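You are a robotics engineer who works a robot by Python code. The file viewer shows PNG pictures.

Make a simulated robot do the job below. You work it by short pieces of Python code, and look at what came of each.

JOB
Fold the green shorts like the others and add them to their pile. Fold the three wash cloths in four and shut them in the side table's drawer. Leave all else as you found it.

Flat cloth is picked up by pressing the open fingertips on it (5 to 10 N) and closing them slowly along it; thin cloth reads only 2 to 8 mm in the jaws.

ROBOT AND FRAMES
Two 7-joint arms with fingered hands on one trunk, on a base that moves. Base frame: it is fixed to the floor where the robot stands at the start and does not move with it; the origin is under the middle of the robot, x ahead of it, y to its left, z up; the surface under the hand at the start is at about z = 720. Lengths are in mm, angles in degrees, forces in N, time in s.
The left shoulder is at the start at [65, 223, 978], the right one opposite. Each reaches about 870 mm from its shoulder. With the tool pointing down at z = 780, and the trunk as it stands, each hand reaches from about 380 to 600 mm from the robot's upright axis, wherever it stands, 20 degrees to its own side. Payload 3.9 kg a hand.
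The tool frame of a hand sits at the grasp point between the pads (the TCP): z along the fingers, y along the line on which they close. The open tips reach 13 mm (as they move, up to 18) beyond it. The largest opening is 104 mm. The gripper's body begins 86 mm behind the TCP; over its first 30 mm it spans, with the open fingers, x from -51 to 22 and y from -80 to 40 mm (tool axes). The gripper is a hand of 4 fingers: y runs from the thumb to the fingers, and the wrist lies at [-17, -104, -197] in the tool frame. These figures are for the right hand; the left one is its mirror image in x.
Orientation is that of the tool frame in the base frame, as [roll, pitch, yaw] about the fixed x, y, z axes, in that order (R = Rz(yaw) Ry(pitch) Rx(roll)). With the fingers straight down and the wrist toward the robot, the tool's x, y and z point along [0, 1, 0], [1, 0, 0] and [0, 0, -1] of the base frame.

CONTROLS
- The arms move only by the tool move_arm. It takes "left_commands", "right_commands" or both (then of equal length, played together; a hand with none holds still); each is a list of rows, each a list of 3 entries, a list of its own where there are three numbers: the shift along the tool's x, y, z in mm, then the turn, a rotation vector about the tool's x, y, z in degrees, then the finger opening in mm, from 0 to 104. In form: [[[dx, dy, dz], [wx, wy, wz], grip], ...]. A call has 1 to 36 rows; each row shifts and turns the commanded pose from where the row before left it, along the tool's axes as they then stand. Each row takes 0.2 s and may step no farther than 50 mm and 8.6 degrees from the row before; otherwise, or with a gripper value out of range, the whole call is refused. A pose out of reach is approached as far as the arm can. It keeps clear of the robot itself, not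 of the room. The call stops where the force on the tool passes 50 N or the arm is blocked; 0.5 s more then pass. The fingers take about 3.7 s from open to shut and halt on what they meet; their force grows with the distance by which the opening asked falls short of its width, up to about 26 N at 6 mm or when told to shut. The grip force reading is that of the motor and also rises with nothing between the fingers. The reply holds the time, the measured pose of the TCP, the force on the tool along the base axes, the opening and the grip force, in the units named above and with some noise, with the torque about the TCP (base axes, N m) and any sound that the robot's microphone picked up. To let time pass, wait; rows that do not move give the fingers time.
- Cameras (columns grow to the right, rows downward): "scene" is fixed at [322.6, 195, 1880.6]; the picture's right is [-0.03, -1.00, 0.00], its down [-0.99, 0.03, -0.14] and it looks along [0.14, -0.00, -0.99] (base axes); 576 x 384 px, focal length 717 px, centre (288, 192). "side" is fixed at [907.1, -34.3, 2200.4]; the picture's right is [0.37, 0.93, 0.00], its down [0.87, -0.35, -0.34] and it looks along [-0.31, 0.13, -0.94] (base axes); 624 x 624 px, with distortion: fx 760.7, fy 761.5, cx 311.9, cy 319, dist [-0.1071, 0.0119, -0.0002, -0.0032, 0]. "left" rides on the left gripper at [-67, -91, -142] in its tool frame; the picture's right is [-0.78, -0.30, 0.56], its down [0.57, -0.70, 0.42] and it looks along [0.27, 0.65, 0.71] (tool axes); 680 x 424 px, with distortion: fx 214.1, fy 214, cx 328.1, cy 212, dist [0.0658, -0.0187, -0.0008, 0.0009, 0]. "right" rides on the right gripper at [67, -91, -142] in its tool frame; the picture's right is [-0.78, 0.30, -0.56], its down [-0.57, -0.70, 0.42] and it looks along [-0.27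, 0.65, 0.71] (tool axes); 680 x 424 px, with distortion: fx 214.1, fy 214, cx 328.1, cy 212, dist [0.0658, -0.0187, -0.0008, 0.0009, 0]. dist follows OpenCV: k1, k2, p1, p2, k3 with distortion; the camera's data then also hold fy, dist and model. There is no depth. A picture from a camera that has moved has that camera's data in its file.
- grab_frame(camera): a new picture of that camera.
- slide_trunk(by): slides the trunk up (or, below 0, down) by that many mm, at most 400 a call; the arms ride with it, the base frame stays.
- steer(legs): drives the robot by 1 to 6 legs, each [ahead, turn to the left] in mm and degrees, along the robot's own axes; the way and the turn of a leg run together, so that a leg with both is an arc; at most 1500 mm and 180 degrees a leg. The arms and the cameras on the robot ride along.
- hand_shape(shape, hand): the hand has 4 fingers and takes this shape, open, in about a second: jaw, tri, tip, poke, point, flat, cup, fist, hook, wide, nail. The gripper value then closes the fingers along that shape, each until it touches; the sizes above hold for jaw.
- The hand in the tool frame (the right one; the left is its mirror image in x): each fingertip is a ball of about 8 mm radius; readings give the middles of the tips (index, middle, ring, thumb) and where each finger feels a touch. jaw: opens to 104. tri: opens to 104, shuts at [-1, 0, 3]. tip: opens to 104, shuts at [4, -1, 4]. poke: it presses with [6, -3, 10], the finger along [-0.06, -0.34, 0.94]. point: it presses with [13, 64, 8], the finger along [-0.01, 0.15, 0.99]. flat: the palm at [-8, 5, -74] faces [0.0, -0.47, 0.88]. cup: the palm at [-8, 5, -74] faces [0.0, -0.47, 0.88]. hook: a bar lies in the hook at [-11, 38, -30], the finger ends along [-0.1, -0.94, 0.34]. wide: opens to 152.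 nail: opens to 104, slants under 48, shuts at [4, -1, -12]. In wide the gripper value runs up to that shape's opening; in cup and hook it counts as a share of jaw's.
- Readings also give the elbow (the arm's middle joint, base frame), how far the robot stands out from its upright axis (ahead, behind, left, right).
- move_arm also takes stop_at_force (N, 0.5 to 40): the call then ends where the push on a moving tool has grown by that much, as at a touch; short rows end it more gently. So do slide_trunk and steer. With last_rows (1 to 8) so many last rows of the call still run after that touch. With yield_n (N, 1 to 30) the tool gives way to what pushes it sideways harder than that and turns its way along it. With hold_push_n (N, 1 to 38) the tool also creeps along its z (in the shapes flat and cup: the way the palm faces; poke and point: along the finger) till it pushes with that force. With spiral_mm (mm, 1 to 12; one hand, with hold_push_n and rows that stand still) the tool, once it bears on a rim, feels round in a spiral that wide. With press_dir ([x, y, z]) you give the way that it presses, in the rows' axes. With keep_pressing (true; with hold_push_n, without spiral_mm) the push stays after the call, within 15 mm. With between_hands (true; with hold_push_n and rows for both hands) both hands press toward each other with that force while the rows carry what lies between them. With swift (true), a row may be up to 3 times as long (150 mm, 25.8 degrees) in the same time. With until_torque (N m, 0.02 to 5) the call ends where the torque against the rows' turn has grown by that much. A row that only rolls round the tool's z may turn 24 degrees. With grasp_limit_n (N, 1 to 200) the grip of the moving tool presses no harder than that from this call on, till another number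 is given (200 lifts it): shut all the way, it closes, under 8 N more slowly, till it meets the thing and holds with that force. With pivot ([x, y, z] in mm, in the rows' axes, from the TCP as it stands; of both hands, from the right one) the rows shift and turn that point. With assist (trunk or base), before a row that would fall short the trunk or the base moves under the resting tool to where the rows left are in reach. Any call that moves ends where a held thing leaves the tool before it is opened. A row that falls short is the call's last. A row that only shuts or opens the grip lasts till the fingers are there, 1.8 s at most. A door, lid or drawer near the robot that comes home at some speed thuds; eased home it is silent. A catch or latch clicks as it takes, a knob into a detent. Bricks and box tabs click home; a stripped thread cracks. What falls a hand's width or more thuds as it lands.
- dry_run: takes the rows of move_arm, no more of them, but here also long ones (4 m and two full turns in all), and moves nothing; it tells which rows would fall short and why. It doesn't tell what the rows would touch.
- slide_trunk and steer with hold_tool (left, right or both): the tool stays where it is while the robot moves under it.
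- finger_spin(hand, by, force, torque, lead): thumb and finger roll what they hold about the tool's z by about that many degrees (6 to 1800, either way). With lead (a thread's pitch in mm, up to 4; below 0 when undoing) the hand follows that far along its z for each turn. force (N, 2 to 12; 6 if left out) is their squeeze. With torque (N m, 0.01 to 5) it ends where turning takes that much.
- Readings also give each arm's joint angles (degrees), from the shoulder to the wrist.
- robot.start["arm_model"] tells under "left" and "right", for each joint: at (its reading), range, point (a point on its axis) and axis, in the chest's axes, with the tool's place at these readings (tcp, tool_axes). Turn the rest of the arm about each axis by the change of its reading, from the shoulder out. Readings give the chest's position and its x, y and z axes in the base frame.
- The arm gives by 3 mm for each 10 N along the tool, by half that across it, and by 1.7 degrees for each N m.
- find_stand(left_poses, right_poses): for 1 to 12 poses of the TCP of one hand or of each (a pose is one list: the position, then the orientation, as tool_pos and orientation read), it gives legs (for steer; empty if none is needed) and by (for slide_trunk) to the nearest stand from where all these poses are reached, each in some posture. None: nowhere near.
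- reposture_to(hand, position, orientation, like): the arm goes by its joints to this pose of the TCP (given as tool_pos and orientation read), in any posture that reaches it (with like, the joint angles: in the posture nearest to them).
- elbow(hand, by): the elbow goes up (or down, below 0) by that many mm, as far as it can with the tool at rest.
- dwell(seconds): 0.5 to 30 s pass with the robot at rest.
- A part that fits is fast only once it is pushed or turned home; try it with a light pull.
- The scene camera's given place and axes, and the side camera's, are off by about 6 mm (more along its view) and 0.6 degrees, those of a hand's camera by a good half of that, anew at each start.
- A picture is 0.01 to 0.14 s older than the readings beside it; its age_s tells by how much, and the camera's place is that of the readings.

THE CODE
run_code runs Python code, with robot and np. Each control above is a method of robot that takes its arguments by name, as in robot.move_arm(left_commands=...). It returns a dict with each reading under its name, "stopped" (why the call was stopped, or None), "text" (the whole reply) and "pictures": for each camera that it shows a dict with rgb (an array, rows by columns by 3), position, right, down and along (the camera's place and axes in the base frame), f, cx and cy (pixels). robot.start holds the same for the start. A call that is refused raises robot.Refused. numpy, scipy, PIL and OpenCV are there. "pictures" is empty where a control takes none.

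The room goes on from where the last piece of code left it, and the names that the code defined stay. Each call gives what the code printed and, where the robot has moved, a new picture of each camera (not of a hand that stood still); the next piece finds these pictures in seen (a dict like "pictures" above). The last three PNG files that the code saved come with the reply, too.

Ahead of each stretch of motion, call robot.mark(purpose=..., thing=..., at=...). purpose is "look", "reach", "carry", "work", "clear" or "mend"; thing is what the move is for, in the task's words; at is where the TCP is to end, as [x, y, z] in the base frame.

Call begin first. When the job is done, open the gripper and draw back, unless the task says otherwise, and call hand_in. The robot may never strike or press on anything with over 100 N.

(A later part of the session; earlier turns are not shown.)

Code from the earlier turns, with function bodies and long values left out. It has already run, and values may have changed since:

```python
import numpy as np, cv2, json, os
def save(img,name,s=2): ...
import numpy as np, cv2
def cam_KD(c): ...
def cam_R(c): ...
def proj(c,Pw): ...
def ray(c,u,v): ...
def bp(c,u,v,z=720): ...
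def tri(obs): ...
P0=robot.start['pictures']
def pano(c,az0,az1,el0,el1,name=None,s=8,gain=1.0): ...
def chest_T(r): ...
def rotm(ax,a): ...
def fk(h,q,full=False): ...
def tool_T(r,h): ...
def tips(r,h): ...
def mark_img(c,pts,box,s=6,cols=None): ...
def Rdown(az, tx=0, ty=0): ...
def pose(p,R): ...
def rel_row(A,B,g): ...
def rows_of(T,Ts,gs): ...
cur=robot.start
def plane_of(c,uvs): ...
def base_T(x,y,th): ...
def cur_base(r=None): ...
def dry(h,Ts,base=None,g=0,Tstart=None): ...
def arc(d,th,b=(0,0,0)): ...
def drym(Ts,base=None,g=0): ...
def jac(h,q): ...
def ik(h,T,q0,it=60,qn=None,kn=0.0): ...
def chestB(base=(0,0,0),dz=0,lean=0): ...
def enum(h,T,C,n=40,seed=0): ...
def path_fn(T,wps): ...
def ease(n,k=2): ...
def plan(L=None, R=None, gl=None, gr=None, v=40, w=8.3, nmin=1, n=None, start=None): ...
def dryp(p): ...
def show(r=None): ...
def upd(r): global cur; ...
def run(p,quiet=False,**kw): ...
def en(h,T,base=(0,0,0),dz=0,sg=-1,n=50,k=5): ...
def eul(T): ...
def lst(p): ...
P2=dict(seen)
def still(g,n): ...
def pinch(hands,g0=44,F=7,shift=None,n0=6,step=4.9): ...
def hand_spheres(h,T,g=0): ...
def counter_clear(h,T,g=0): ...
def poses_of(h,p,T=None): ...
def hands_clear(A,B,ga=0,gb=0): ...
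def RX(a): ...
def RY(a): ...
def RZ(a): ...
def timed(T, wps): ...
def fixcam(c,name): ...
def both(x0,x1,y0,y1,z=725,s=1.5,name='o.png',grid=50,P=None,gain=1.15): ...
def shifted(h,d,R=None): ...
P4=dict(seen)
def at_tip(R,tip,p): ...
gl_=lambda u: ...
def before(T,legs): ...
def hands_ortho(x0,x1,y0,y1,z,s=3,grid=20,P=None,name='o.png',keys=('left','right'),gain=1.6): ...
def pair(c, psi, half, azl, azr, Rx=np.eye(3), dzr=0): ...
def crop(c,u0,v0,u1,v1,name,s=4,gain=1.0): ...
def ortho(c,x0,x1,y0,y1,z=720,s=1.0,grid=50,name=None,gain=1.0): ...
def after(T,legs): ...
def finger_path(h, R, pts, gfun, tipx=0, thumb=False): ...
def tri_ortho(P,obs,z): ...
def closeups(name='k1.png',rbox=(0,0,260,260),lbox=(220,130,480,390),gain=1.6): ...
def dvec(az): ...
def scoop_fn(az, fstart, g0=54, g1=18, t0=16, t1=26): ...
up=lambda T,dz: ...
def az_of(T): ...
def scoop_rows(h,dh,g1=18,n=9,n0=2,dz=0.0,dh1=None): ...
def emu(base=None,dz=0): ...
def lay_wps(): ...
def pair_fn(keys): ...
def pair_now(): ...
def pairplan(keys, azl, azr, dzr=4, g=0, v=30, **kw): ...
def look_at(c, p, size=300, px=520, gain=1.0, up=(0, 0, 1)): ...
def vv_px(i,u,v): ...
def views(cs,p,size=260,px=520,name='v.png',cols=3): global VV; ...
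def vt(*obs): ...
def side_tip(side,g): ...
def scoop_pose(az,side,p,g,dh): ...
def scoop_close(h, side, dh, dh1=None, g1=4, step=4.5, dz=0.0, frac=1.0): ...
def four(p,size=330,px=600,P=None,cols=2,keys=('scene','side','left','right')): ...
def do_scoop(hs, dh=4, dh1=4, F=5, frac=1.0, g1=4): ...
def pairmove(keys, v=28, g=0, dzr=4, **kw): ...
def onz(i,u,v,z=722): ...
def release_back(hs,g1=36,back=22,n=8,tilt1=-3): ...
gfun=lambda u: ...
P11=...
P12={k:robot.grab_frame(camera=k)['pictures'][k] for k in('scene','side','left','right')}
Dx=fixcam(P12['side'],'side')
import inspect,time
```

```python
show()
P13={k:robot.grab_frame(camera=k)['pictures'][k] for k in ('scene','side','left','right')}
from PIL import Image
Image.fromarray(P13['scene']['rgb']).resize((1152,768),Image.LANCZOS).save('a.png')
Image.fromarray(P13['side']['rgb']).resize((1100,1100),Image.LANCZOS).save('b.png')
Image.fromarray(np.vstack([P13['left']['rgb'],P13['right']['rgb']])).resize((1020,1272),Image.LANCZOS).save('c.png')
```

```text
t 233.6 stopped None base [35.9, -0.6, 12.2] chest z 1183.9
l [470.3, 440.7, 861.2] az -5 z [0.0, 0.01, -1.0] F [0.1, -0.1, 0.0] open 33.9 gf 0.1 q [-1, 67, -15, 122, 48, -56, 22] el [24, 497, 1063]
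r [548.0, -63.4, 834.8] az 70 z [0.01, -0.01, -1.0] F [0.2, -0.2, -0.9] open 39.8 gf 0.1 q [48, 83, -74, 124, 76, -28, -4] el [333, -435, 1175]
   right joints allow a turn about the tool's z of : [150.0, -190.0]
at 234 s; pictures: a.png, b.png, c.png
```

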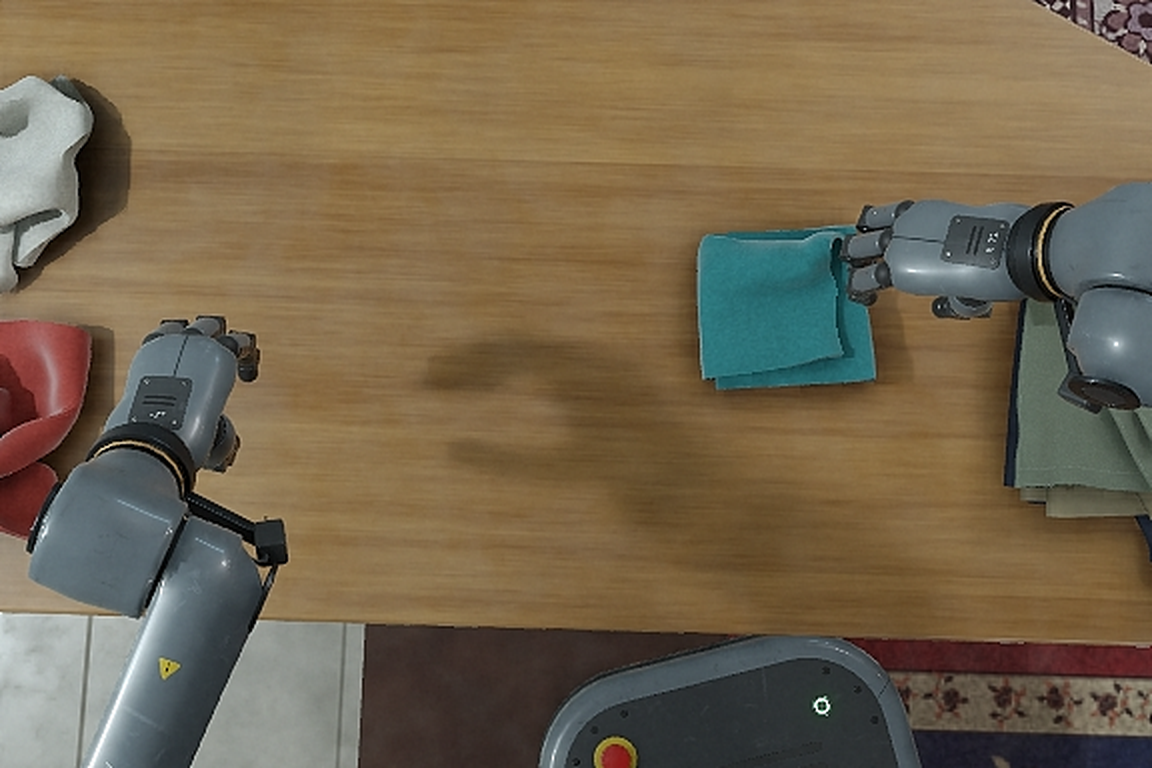

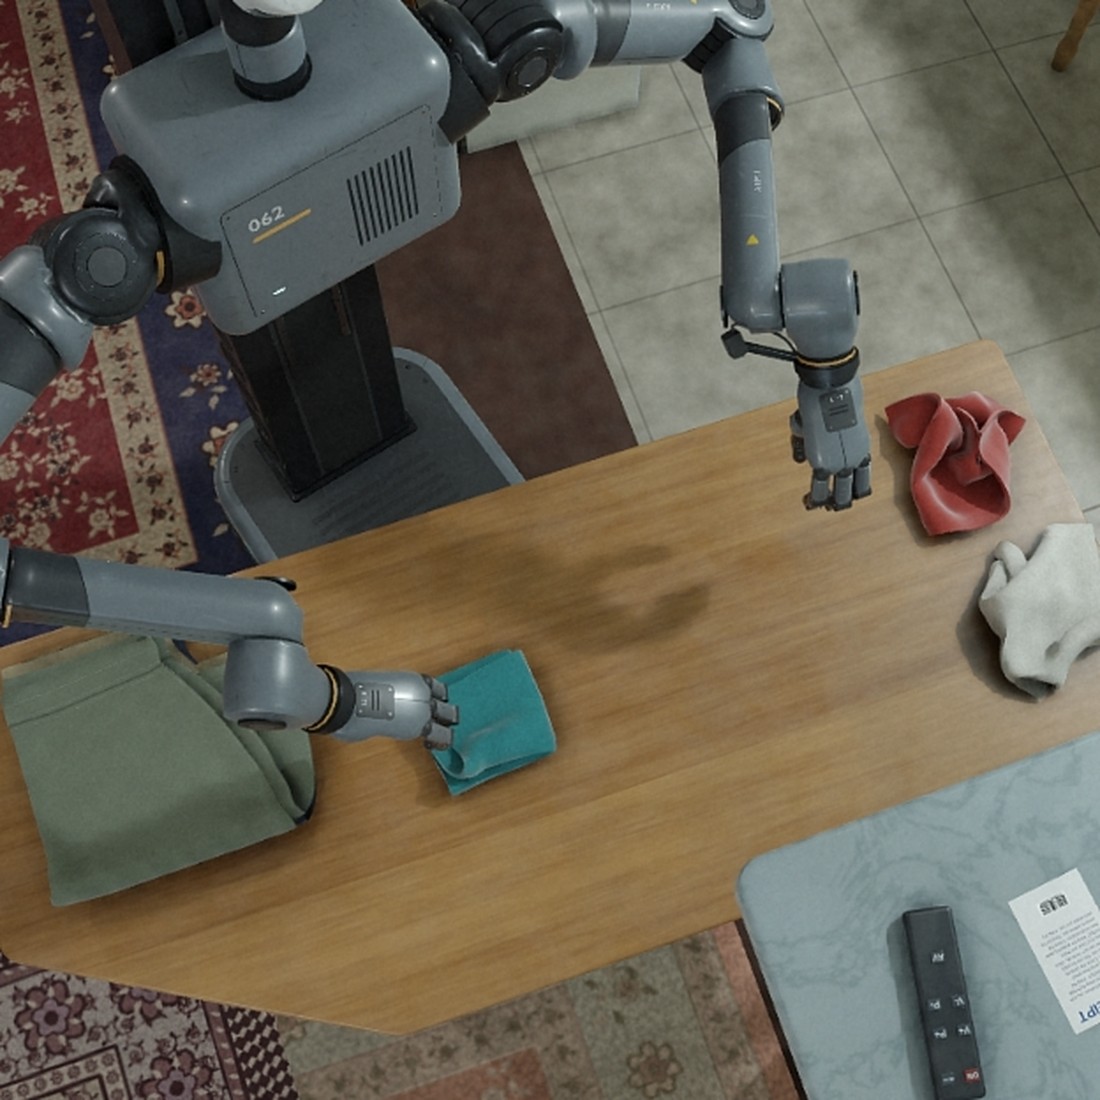

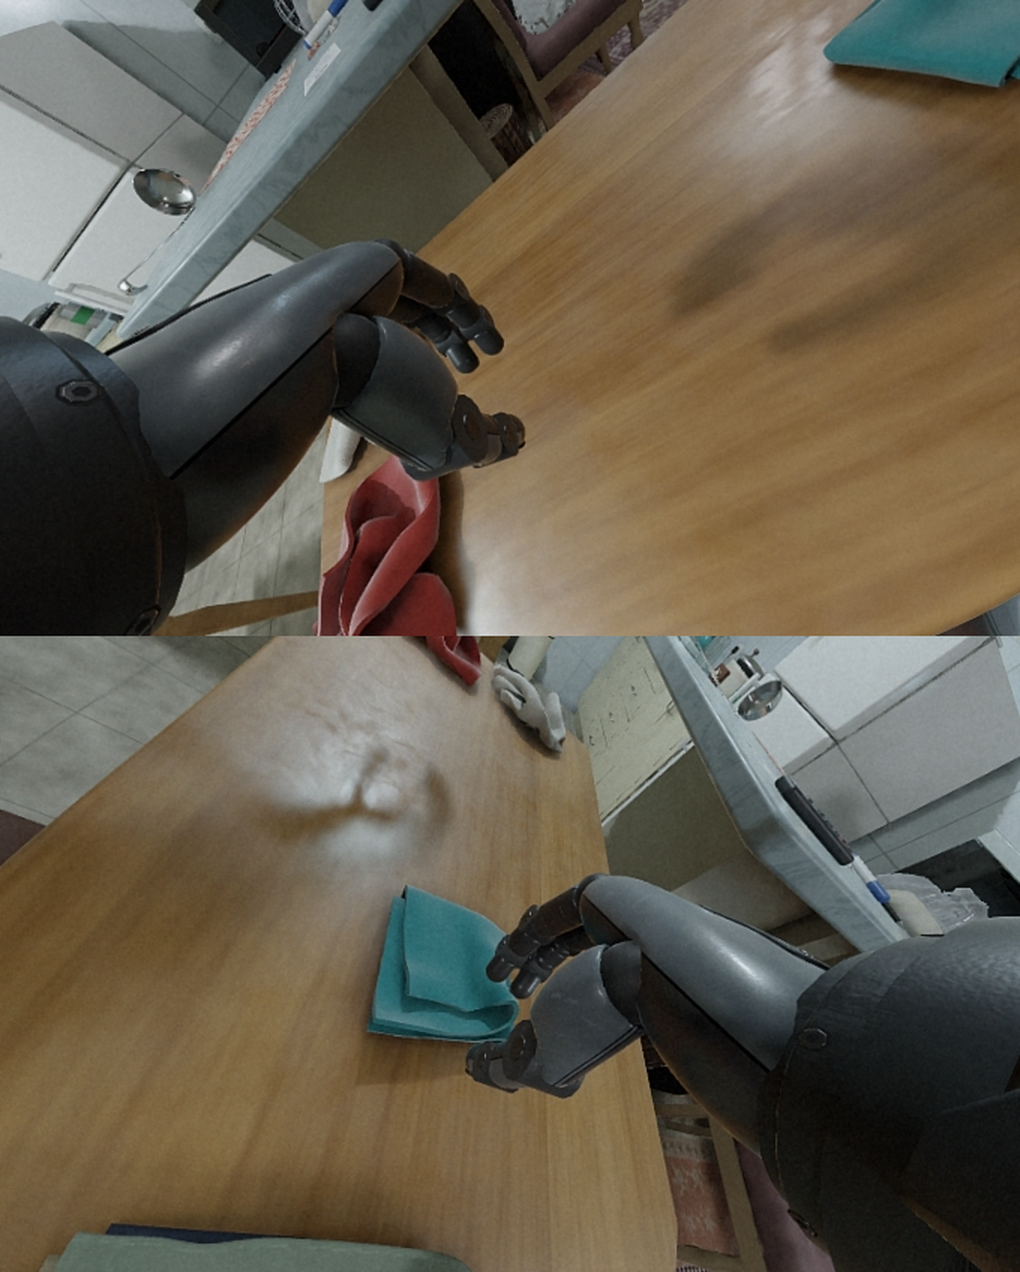

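```python
def best(h,T,base,dz=200,n=25,sg=None):
    o=enum(h,T,chestB(base,dz,1.0),n=n)
    res={}
    for mg,q,el in o:
        s=int(np.sign(q[5]))
        if s not in res and q[1]>0: res[s]=(round(mg),np.round(q).astype(int).tolist(),np.round(el).astype(int).tolist())
    return res
def Rknob(az,pitch,yaw=-3):
    # from fingers-down with azimuth az, pitched forward by 'pitch' (90 = horizontal)
    return RZ(yaw)@RY(-pitch)@Rdown(az)
print(Rknob(-90,65)[:,2])
for base in [(-20,430,-3),(-20,380,-3)]:
    print('base',base)
    for az in(94,-86):
        print(' teal',az,best('right',scoop_pose(az,'f' if az>0 else 't',(565,107,731),54,12),base))
    for h,az,pt in[('left',-90,65),('left',-90,40),('left',90,40),('right',90,65),('right',90,40)]:
        for x in(318,200,90):
            print(' knob',h,az,pt,x,best(h,pose((x,509+(318-x)*0.052,631),Rknob(az,pt)),base))
    for h,az,y in[('right',87,450),('right',87,590),('left',-93,570),('left',-93,430)]:
        print(' place',h,az,y,best(h,pose((220,y,610),Rdown(az,15)),base))
```

```text
[ 0.9 -0.  -0.4]
base (-20, 430, -3)
 teal 94 {-1: (32, [45, 40, -35, 47, 87, -83, -96], [297, -364, 844]), 1: (22, [65, 8, 108, 45, 124, 93, 34], [347, -240, 856])}
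 teal -86 {-1: (19, [27, 18, -27, 64, -17, -96, 107], [236, -284, 742]), 1: (12, [51, 43, -63, 63, -152, 92, -63], [306, -366, 862])}
 knob left -90 65 318 {-1: (39, [27, 49, -108, 89, -87, -53, 68], [189, 413, 789]), 1: (34, [-32, 28, -44, 103, 18, 10, -94], [-74, 332, 745])}
 knob left -90 65 200 {-1: (25, [23, 44, -122, 91, -85, -70, 61], [169, 402, 768]), 1: (19, [-47, 30, -47, 103, 9, 21, -95], [-140, 326, 794])}
 knob left -90 65 90 {-1: (13, [16, 36, -134, 86, -84, -84, 57], [136, 375, 737]), 1: (9, [-57, 31, -49, 97, 5, 35, -99], [-177, 317, 836])}
 knob left -90 40 318 {-1: (41, [33, 56, -106, 101, -68, -30, 68], [206, 437, 829]), 1: (34, [-32, 21, -23, 99, -112, 28, 47], [-70, 306, 733])}
 knob left -90 40 200 {-1: (24, [32, 53, -123, 107, -70, -49, 65], [199, 431, 815]), 1: (8, [-58, 7, -17, 104, -103, 35, 14], [-171, 216, 800])}
 knob left -90 40 90 {-1: (12, [26, 46, -135, 104, -72, -65, 63], [176, 410, 779]), 1: (5, [-61, 36, -46, 118, 16, 0, -94], [-183, 333, 859])}
 knob left 90 40 318 {1: (27, [-24, 4, -46, 100, 114, 84, -30], [-30, 217, 702]), -1: (4, [18, 21, -97, 88, -14, -111, -160], [161, 295, 709])}
 knob left 90 40 200 {1: (23, [-30, 14, -59, 105, 112, 92, -18], [-73, 259, 723]), -1: (1, [-15, 19, -81, 86, -50, -104, -171], [-8, 284, 703])}
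 knob left 90 40 90 {1: (16, [-35, 19, -70, 103, 108, 99, -6], [-102, 278, 744]), -1: (8, [-25, 20, -88, 83, -56, -107, -161], [-60, 286, 722])}
 knob right 90 65 318 {-1: (47, [20, 24, -99, 77, -79, -49, 52], [171, -307, 716])}
 knob right 90 65 200 {-1: (41, [10, 23, -106, 79, -84, -59, 47], [117, -307, 702]), 1: (18, [-48, 4, -53, 89, 1, 17, -105], [-139, -195, 768])}
 knob right 90 65 90 {-1: (37, [-1, 20, -110, 74, -92, -67, 47], [54, -295, 695]), 1: (6, [-60, 5, -53, 82, -8, 32, -104], [-178, -186, 812])}
 knob right 90 40 318 {-1: (52, [22, 30, -95, 92, -44, -34, 35], [185, -334, 732]), 1: (14, [-21, 9, -38, 93, -150, 22, 84], [-17, -248, 700])}
 knob right 90 40 200 {-1: (49, [-6, 29, -85, 95, -62, -32, 23], [43, -338, 711]), 1: (21, [-45, 7, -40, 95, -131, 13, 47], [-126, -220, 755])}
 knob right 90 40 90 {-1: (38, [3, 28, -109, 93, -67, -52, 40], [76, -333, 708]), 1: (0, [-25, 31, -73, 113, 129, 30, 172], [-54, -338, 738])}
 place right 87 450 {-1: (36, [5, 29, -74, 108, 19, -60, -17], [105, -336, 711]), 1: (22, [70, 20, -119, 96, -136, 27, -150], [357, -242, 879])}
 place right 87 590 {-1: (32, [30, 9, -95, 90, 24, -55, 10], [219, -228, 724]), 1: (7, [10, 4, -61, 80, -157, 62, 148], [138, -213, 694])}
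 place left -93 570 {1: (32, [-10, 49, -42, 107, -132, 54, 122], [46, 427, 770]), -1: (26, [-30, 21, -34, 118, 20, -72, -64], [-66, 302, 729])}
 place left -93 430 {-1: (34, [4, 31, -73, 110, 19, -61, -18], [100, 348, 716]), 1: (20, [70, 23, -120, 98, -136, 27, -152], [358, 255, 883])}
base (-20, 380, -3)
 teal 94 {-1: (36, [44, 41, -40, 58, 89, -79, -88], [289, -370, 839]), 1: (29, [48, 40, -49, 31, -80, 77, 69], [302, -360, 849])}
 teal -86 {-1: (16, [29, 13, -29, 63, -18, -99, 109], [240, -259, 739]), 1: (16, [55, 39, -69, 62, -148, 95, -58], [323, -341, 866])}
 knob left -90 65 318 {-1: (46, [21, 56, -101, 90, -98, -50, 75], [160, 443, 807]), 1: (36, [-30, 38, -45, 105, 28, 14, -96], [-62, 378, 766])}
 knob left -90 65 200 {-1: (30, [19, 54, -117, 91, -95, -66, 67], [143, 437, 793]), 1: (20, [-46, 39, -46, 105, 15, 25, -94], [-128, 367, 810])}
 knob left -90 65 90 {-1: (20, [12, 47, -127, 86, -94, -80, 62], [112, 416, 763]), 1: (10, [-56, 39, -48, 99, 10, 38, -98], [-165, 354, 847])}
 knob left -90 40 318 {-1: (43, [22, 65, -92, 101, -87, -21, 80], [158, 467, 843]), 1: (31, [-35, 20, -15, 99, -104, 34, 38], [-85, 305, 741])}
 knob left -90 40 200 {-1: (31, [26, 64, -116, 107, -83, -42, 72], [162, 466, 843]), 1: (8, [-58, 6, -9, 105, -100, 43, 11], [-173, 214, 803])}
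 knob left -90 40 90 {-1: (19, [21, 58, -128, 105, -84, -58, 68], [143, 453, 813]), 1: (6, [-60, 46, -44, 120, 26, 5, -95], [-164, 380, 876])}
 knob left 90 40 318 {1: (32, [-27, 9, -41, 106, 117, 79, -31], [-50, 243, 711]), -1: (6, [18, 30, -98, 95, -14, -109, -159], [160, 338, 724])}
 knob left 90 40 200 {1: (26, [-33, 22, -56, 111, 115, 89, -17], [-84, 296, 738]), -1: (2, [-18, 27, -79, 93, -51, -101, -170], [-19, 325, 718])}
 knob left 90 40 90 {1: (18, [-37, 28, -68, 109, 111, 97, -4], [-106, 318, 760]), -1: (11, [-26, 29, -86, 89, -57, -104, -160], [-65, 327, 738])}
 knob right 90 65 318 {-1: (37, [27, 14, -108, 71, -67, -55, 51], [200, -255, 716])}
 knob right 90 65 200 {-1: (28, [20, 10, -119, 73, -67, -68, 48], [160, -244, 700]), 1: (25, [-41, 4, -60, 91, 43, 16, -142], [-113, -200, 746])}
 knob right 90 65 90 {1: (21, [-35, 14, -79, 88, 60, 37, -151], [-104, -251, 740]), -1: (14, [13, 2, -133, 67, -63, -82, 49], [118, -209, 690])}
 knob right 90 40 318 {-1: (43, [32, 20, -104, 86, -38, -41, 42], [230, -284, 738]), 1: (2, [-19, 3, -41, 89, -162, 23, 94], [-5, -217, 695])}
 knob right 90 40 200 {-1: (39, [19, 20, -108, 91, -49, -51, 39], [163, -289, 708]), 1: (17, [-43, 2, -43, 92, -147, 12, 60], [-115, -192, 749])}
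 knob right 90 40 90 {-1: (38, [3, 19, -109, 87, -63, -54, 37], [75, -288, 693]), 1: (25, [-41, 17, -61, 105, 139, 16, 145], [-123, -262, 756])}
 place right 87 450 {-1: (42, [10, 21, -78, 102, 18, -60, -11], [127, -299, 702]), 1: (11, [4, 18, -55, 93, -153, 62, 141], [106, -287, 695])}
 place right 87 590 {}
 place left -93 570 {1: (37, [-15, 53, -36, 107, -125, 52, 113], [24, 444, 792]), -1: (24, [-32, 28, -28, 120, 28, -70, -67], [-70, 335, 745])}
 place left -93 430 {-1: (32, [-28, 9, -42, 111, 8, -73, -60], [-53, 241, 712]), 1: (19, [-7, 33, -45, 104, -145, 62, 129], [56, 364, 723])}
at 234 s; pictures: none, as the robot has not moved
```

```python
from scipy.optimize import fsolve
b0=tuple(cur['robot x, y, heading'])
def endb(legs,b=None):
    b=b or tuple(cur['robot x, y, heading'])
    for d,th in legs: b=arc(d,th,b)
    return np.array(b)
x=fsolve(lambda x:endb([[-60,x[0]],[x[1],0],[0,x[2]]])-[-20,400,-3],[80,440,-95]);legs=[[-60,round(x[0],1)],[round(x[1]),0],[0,round(x[2],1)]]
print(legs,endb(legs))
Ltrav=pose((240,515,775),Rknob(-90,50))
Rtrav=pose((500,135,850),Rdown(88))
Ln=before(Ltrav,legs);Rn=before(Rtrav,legs)
print(Ln[:3,3],Rn[:3,3],az_of(Rn))
p=plan([Ln],[Rn],gl=62,gr=54,v=40)
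print(dryp(p))
# rest of the way, emulated
E=emu((-20,400,-3))
Tk=pose((318,509,631),Rknob(-90,55))
pl=path_fn(tool_T(cur,'left'),[Ln])
Ts=[pl(u) for u in np.linspace(0,1,9)[1:]]+[E@pose((265,512,680),Rknob(-90,55)),E@Tk]+[E@pose((318-d,509+d*0.052,631),Rknob(-90,55)) for d in(50,100,150,200,230)]
rows=rows_of(tool_T(cur,'left'),Ts,[60]*len(Ts))
print(robot.dry_run(left_commands=rows)['text'])
for h,Ts_ in(('left',poses_of('left',p)),):
    print([round((hand_spheres(h,T,50)[0][:,2]-hand_spheres(h,T,50)[1]).min()) for T in Ts_])
```

```text
[[-60, np.float64(80.7)], [445, 0], [0, np.float64(-95.9)]] [-20.2 400.   -3. ]
[256.8 178.6 775. ] [ 607.3 -120.   850. ] 103.19999999999999
(12, 'every row is in reach')
every row is in reach
left fingertips at the last pose, as now bent (base frame): [[111.0, 119.0, 623.0], [122.0, 121.0, 639.0], [131.0, 123.0, 659.0], [104.0, 170.0, 631.0]]
[845, 837, 828, 819, 810, 802, 794, 786, 779, 769, 761, 757]
at 234 s; pictures: scene, side
```

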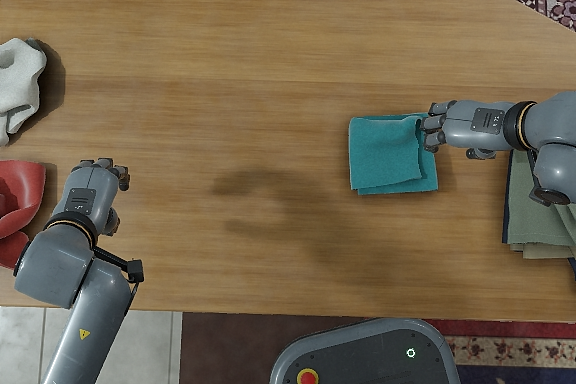

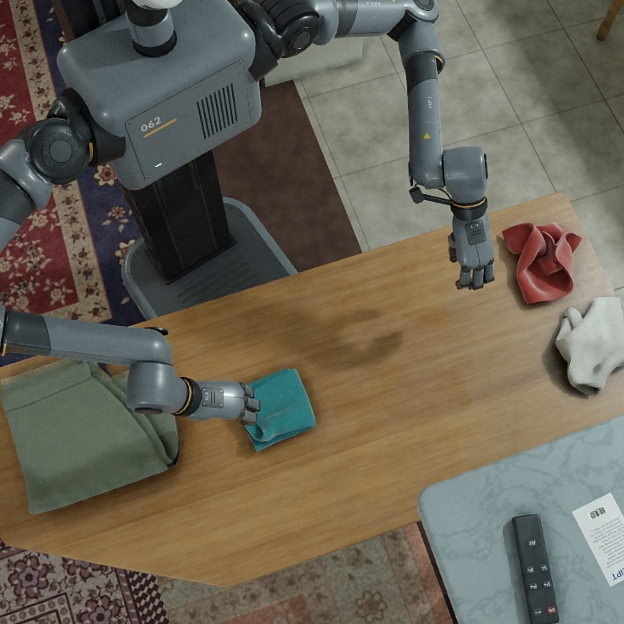

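```python
P=four((560,20,730),size=240,px=600,P=P13)
```

```text
at 234 s; pictures: v.png
```

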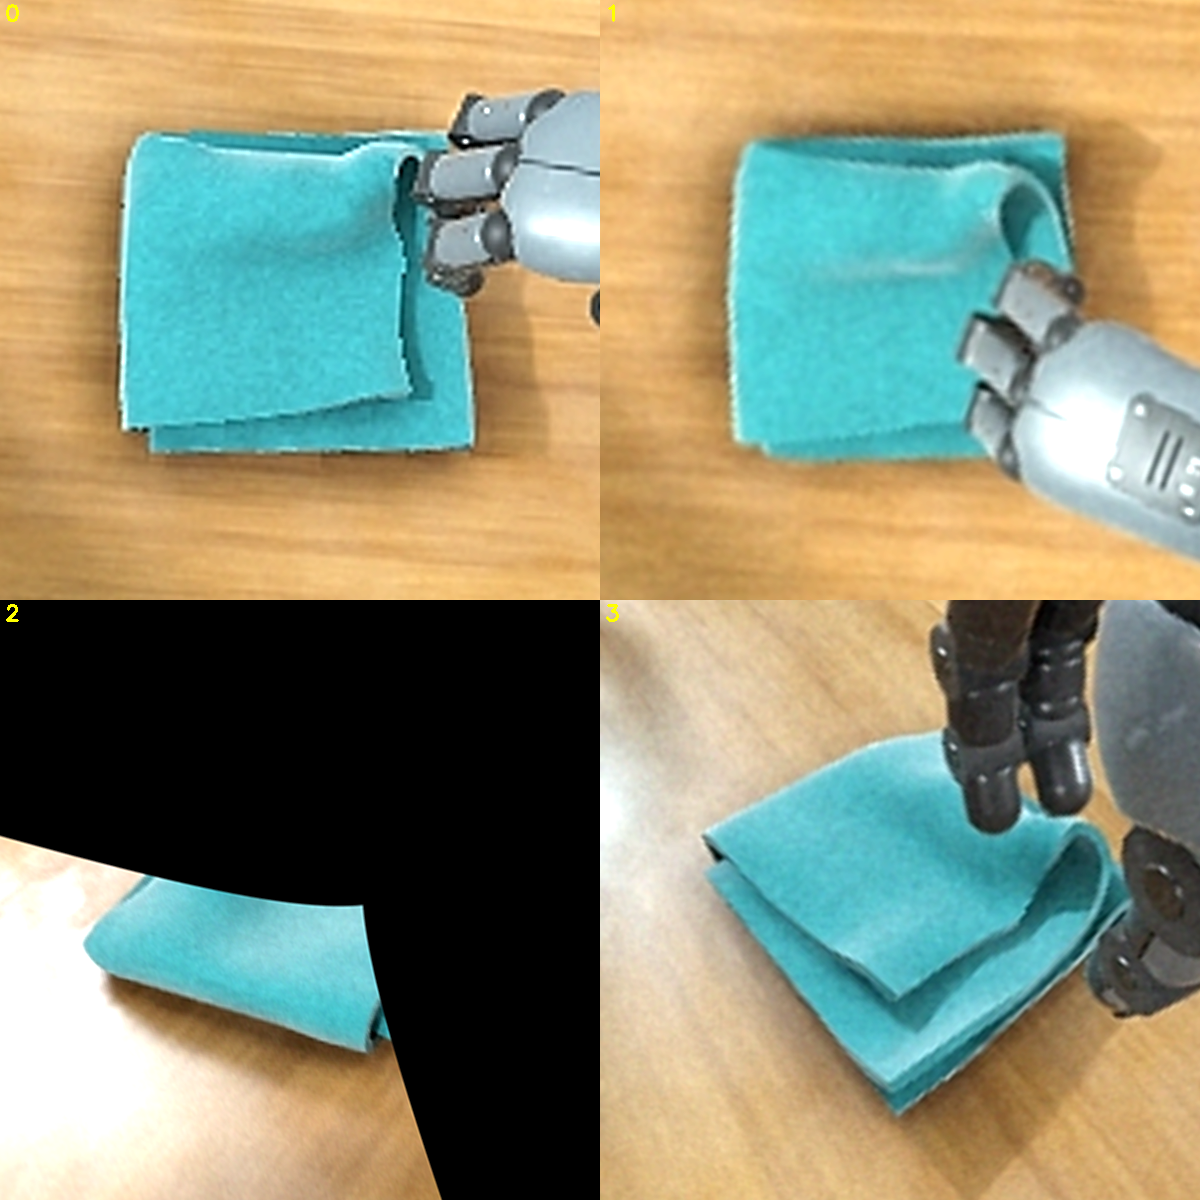

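```python
legs=[[float(a),float(b)] for a,b in legs]
robot.mark(purpose='reach',thing="the side table's drawer",at=[240,515,775])
r=run(p)
print(cur['stands out'])
if not r['stopped']:
    r=robot.steer(legs=legs);upd(r);show();print(r['text'][-600:])
```

```text
t 236.7 stopped None base [35.9, -0.6, 12.2] chest z 1184.0
l [255.1, 178.4, 775.9] az -78 z [0.75, 0.16, -0.64] F [0.8, 0.3, -0.9] open 62.1 gf 0.0 q [-52, 50, -40, 135, -32, -6, -33] el [-179, 371, 1066]
r [607.7, -120.1, 849.6] az 103 z [-0.0, 0.0, -1.0] F [0.1, 0.4, -0.9] open 51.2 gf 0.1 q [52, 74, -64, 94, 122, -60, -74] el [368, -405, 1159]
   left joints allow a turn about the tool's z of : [30.0, -70.0]
   right joints allow a turn about the tool's z of : [40.0, -130.0]
[590.0, 240.0, 500.0, 510.0]
t 247.0 stopped None base [-26.8, 411.3, -0.3] chest z 1182.5
l [226.0, 534.8, 774.8] az -91 z [0.76, -0.01, -0.65] F [1.1, 0.0, -0.9] open 62.1 gf 0.0 q [-53, 52, -37, 134, -30, -3, -32] el [-156, 827, 1075]
r [505.4, 168.2, 848.1] az 91 z [-0.01, 0.01, -1.0] F [0.5, -0.4, -0.8] open 51.4 gf 0.1 q [54, 73, -64, 97, 119, -59, -69] el [214, -54, 1161]
179.7, -0.4, -179.4]
right_wrist_force: [0.5, -0.4, -0.8]
right_torque: [0.11, 0.07, 0.04]
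right_opening: 51.4
right_grip_force: 0.1
right_shape: jaw
right_fingertips: [[10.1, 34.7, 3.4], [-10.8, 34.8, 3.9], [-32.8, 34.8, 0.1], [0.7, -35.6, 3.3]]
right_joint angles: [53.6, 72.9, -64.4, 97.0, 119.4, -59.2, -69.2]
right_elbow: [214.0, -54.0, 1161.1]
trunk travel left (down, up): [-635.0, 305.0]
robot x, y, heading: [-26.8, 411.3, -0.3]
stands out: [600.0, 240.0, 490.0, 540.0]
chest position: [-27.7, 406.2, 1182.5]
chest axes: [[1.0, -0.002, -0.0005], [0.002, 1.0, 0.0038], [0.0005, -0.0038, 1.0]]
at 247 s; pictures: scene, right, left, side
```

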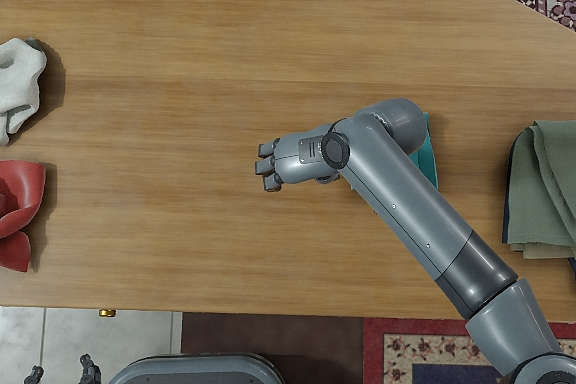

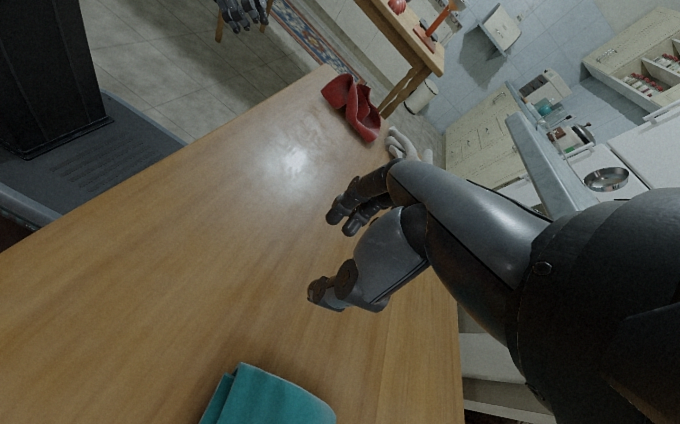

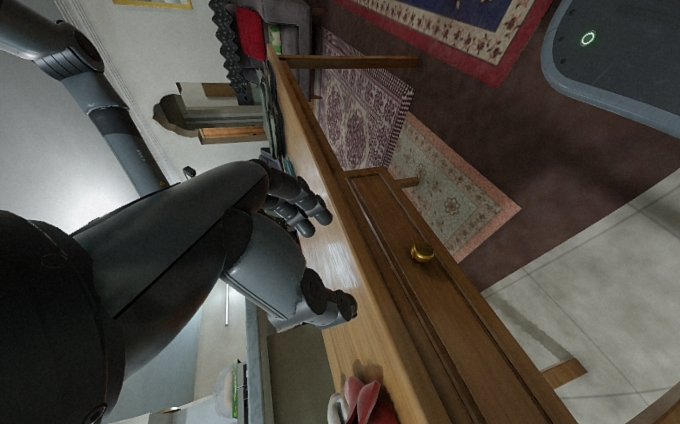

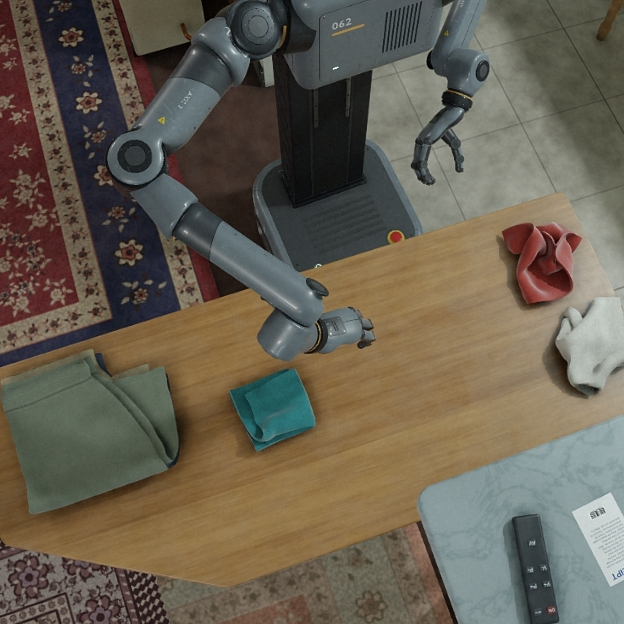

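```python
P14={k:robot.grab_frame(camera=k)['pictures'][k] for k in ('scene','side','left','right')}
im=P14['side']['rgb'][0:140,90:390]
Image.fromarray(im).resize((1200,560),Image.LANCZOS).save('a.png')
Image.fromarray(np.rot90(P14['left']['rgb'],-1)).resize((848,1360),Image.LANCZOS).save('b.png')
P=four((315,509,631),size=120,px=450,P=P14,keys=('scene','left'))
```

```text
at 247 s; pictures: a.png, b.png, v.png
```

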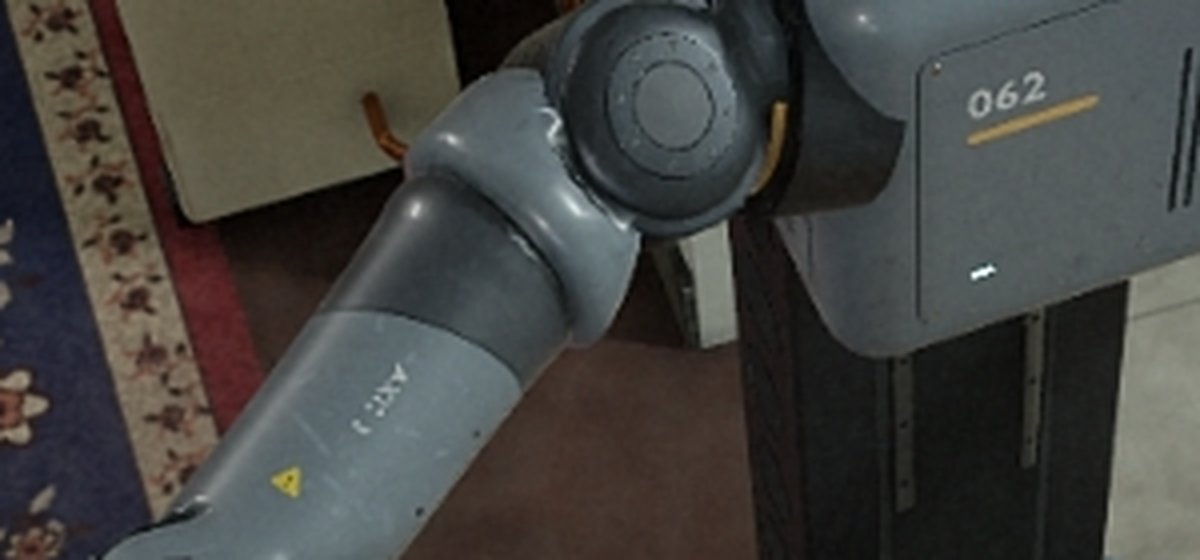

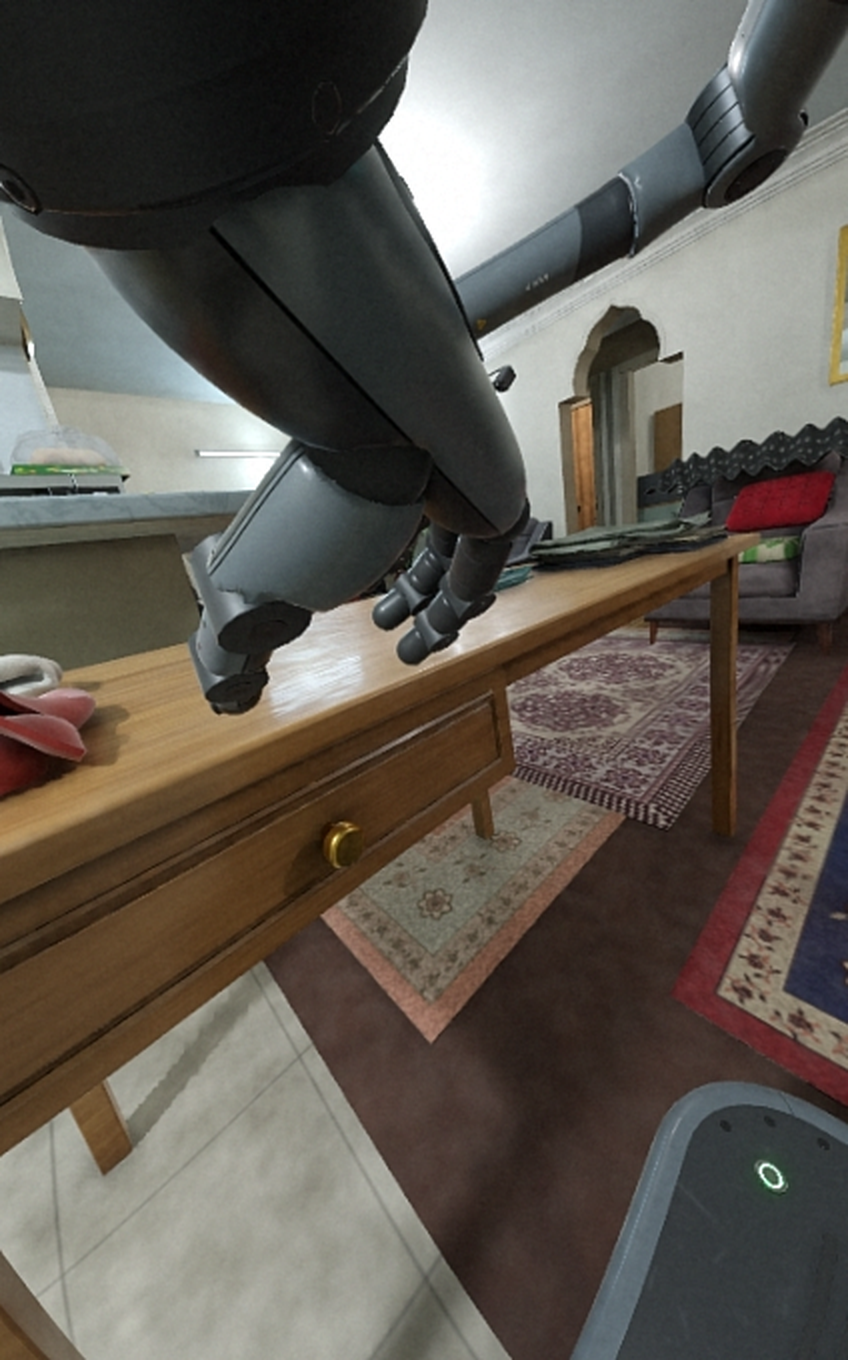

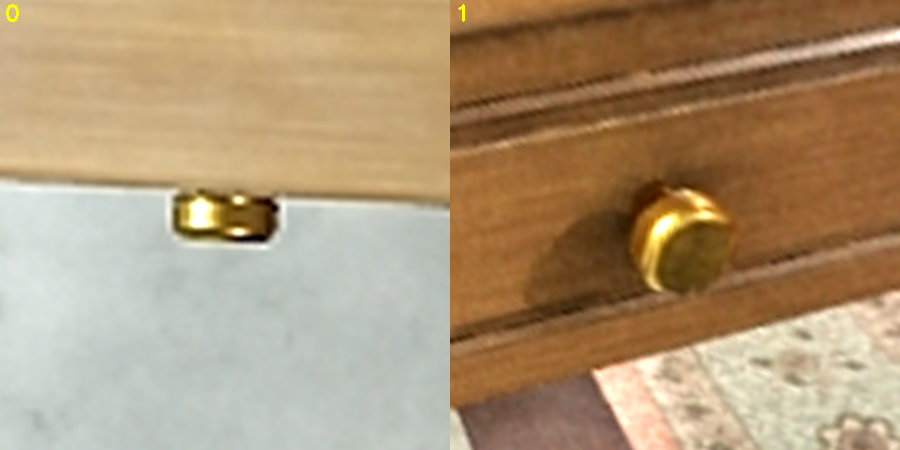

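```python
print(vt((0,226,217),(1,683,238)), vt((0,226,240),(1,691,257)))
for pt in(55,65,75):
    Rk=Rknob(-90,pt);K=np.array([318,509,631.])
    Ts=[pose((250,520,690),Rknob(-90,(50+pt)/2)),pose(K-Rk[:,2]*40,Rk),pose(K,Rk)]+[pose(K+dvec(177)*d,Rk) for d in(50,100,150,180,210,240)]
    rows=rows_of(tool_T(cur,'left'),Ts,[60]*len(Ts))
    print(pt,robot.dry_run(left_commands=rows)['text'].split('left fingertips')[0])
Image.fromarray(np.vstack([P0['side']['rgb'][0:140,90:390],P13['side']['rgb'][0:140,90:390],P14['side']['rgb'][0:140,90:390]])).resize((900,1260),Image.LANCZOS).save('a.png')
```

```text
(array([316. , 508.2, 626.5]), array([1.9, 1.9])) (array([309.8, 508.8, 624.4]), array([1.9, 1.9]))
55 every row is in reach

65 every row is in reach

75 every row is in reach
at 247 s; pictures: scene, side, a.png
```

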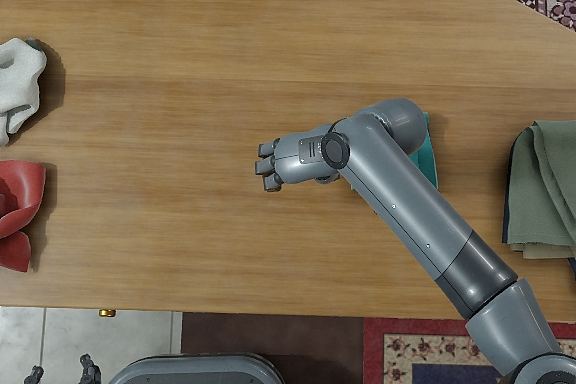

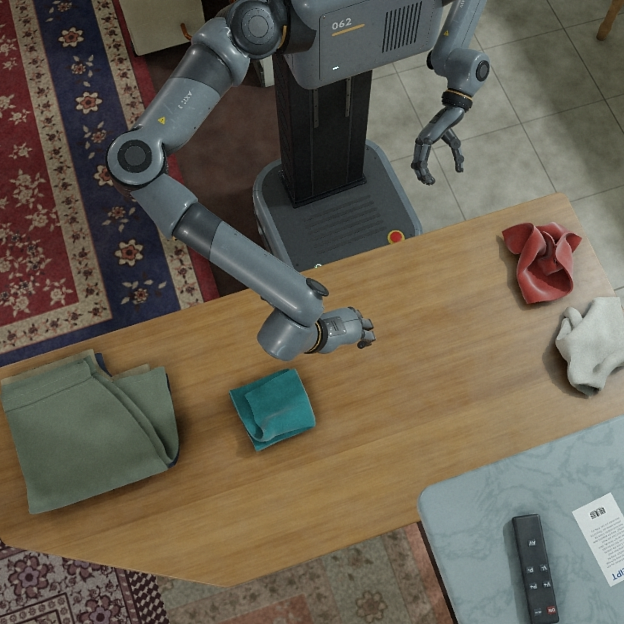

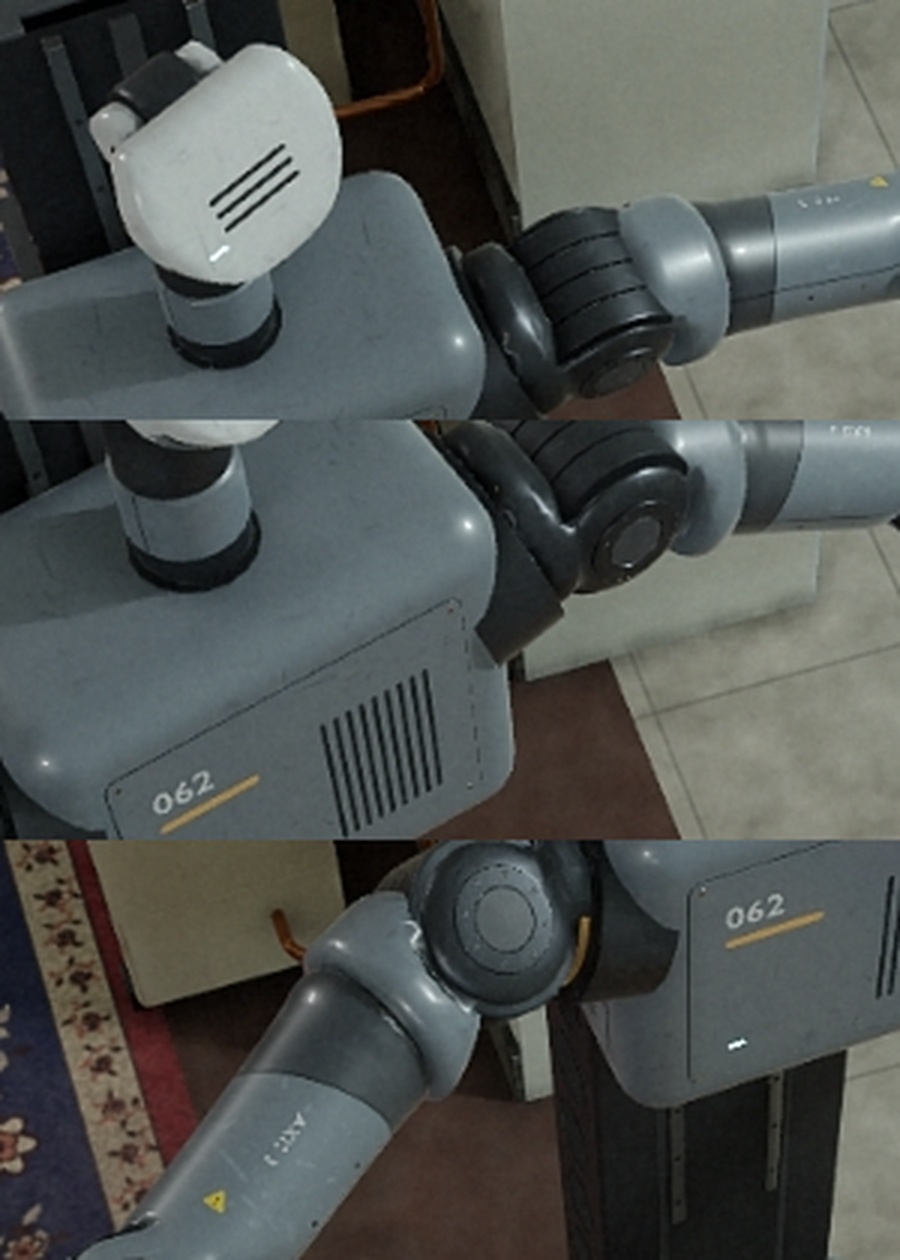

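```python
Rk=Rknob(-90,72);K=np.array([318,508.5,627.])
Lpre=pose(K-Rk[:,2]*42,Rk)
Rpre=scoop_pose(89,'f',(566,108,785),54,12)
p=plan([pose((245,520,690),Rknob(-90,62)),Lpre],[Rpre],gl=56,gr=54,v=30)
print(dryp(p))
robot.mark(purpose='reach',thing="the side table's drawer",at=lst(Lpre[:3,3]))
r=run(p)
P15=four((316,508,627),size=140,px=500,keys=('scene','left'))
```

```text
(7, 'every row is in reach')
t 249.6 stopped None base [-26.8, 411.3, -0.3] chest z 1182.5
l [277.5, 513.2, 641.0] az -93 z [0.95, -0.05, -0.31] F [0.8, -0.1, -1.2] open 56.0 gf 0.1 q [-40, 18, -31, 89, -31, 33, -60] el [-138, 693, 957]
r [565.4, 75.9, 795.0] az 89 z [-0.0, -0.15, -0.99] F [0.2, -0.4, -1.0] open 51.4 gf 0.1 q [55, 61, -65, 70, 113, -67, -80] el [251, -19, 1129]
   left joints allow a turn about the tool's z of : [230.0, -110.0]
   right joints allow a turn about the tool's z of : [40.0, -50.0]
at 250 s; pictures: scene, right, left, side, v.png
```

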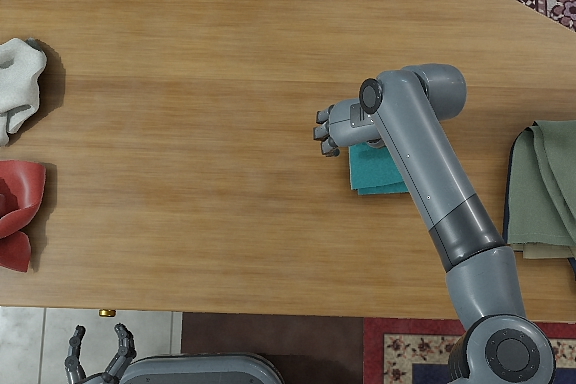

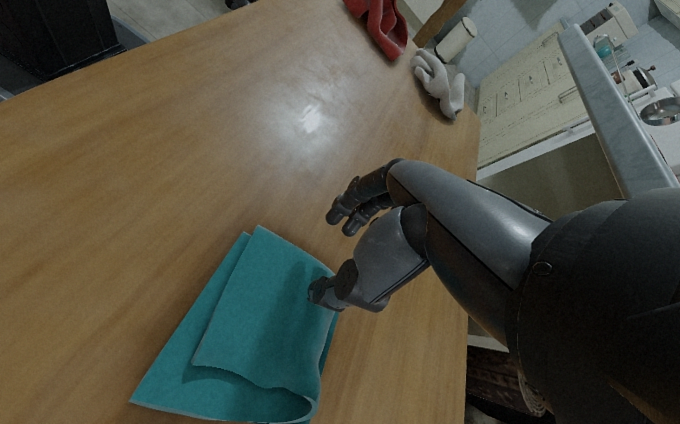

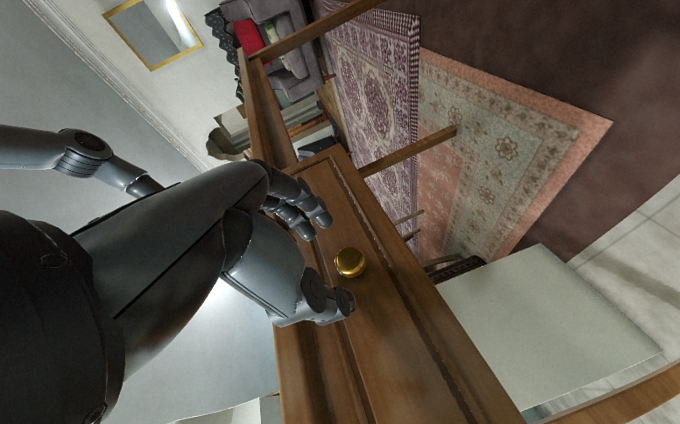

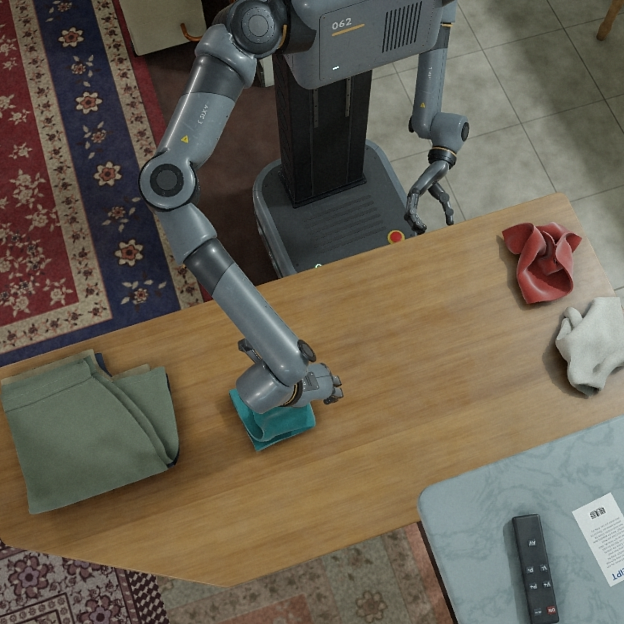

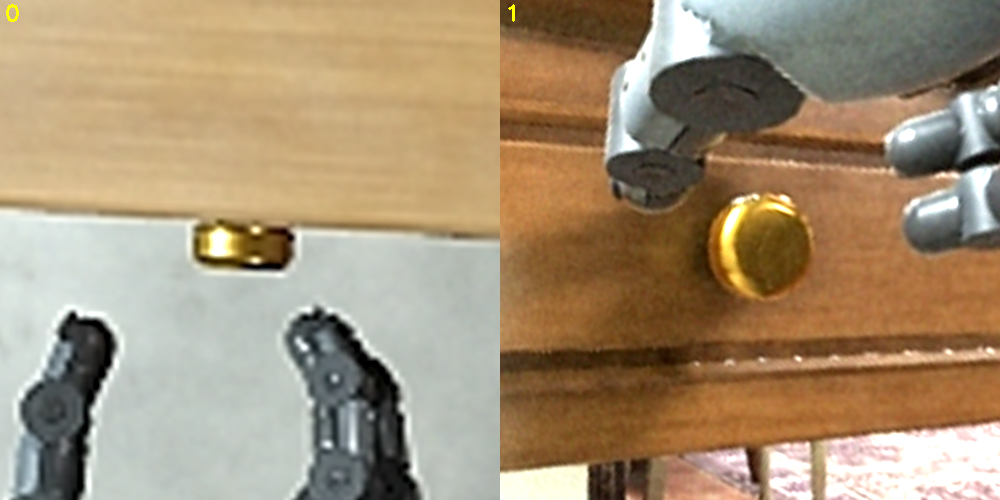

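```python
views([P14['left'],P15['left'],fixcam(P15['scene'],'scene')],(316,508,627),size=140,px=500,cols=3)
print(tips(cur,'left'))
for t in tips(cur,'left'): print(proj(fixcam(P15['scene'],'scene'),t), proj(P15['left'],t))
Image.fromarray(P15['scene']['rgb'][295:384,50:160]).resize((1100,890),Image.BICUBIC).save('a.png')
```

```text
[[276.5 477.2 630.1]
 [282.2 477.1 650.4]
 [285.9 476.4 671.9]
 [282.4 549.8 640. ]]
[125.4 336.3] [327.5 218.9]
[122.8 333.5] [310.1 230.9]
[120.2 331.9] [291.3 241.7]
[ 81.4 334.2] [345.7 298.7]
at 250 s; pictures: v.png, a.png
```

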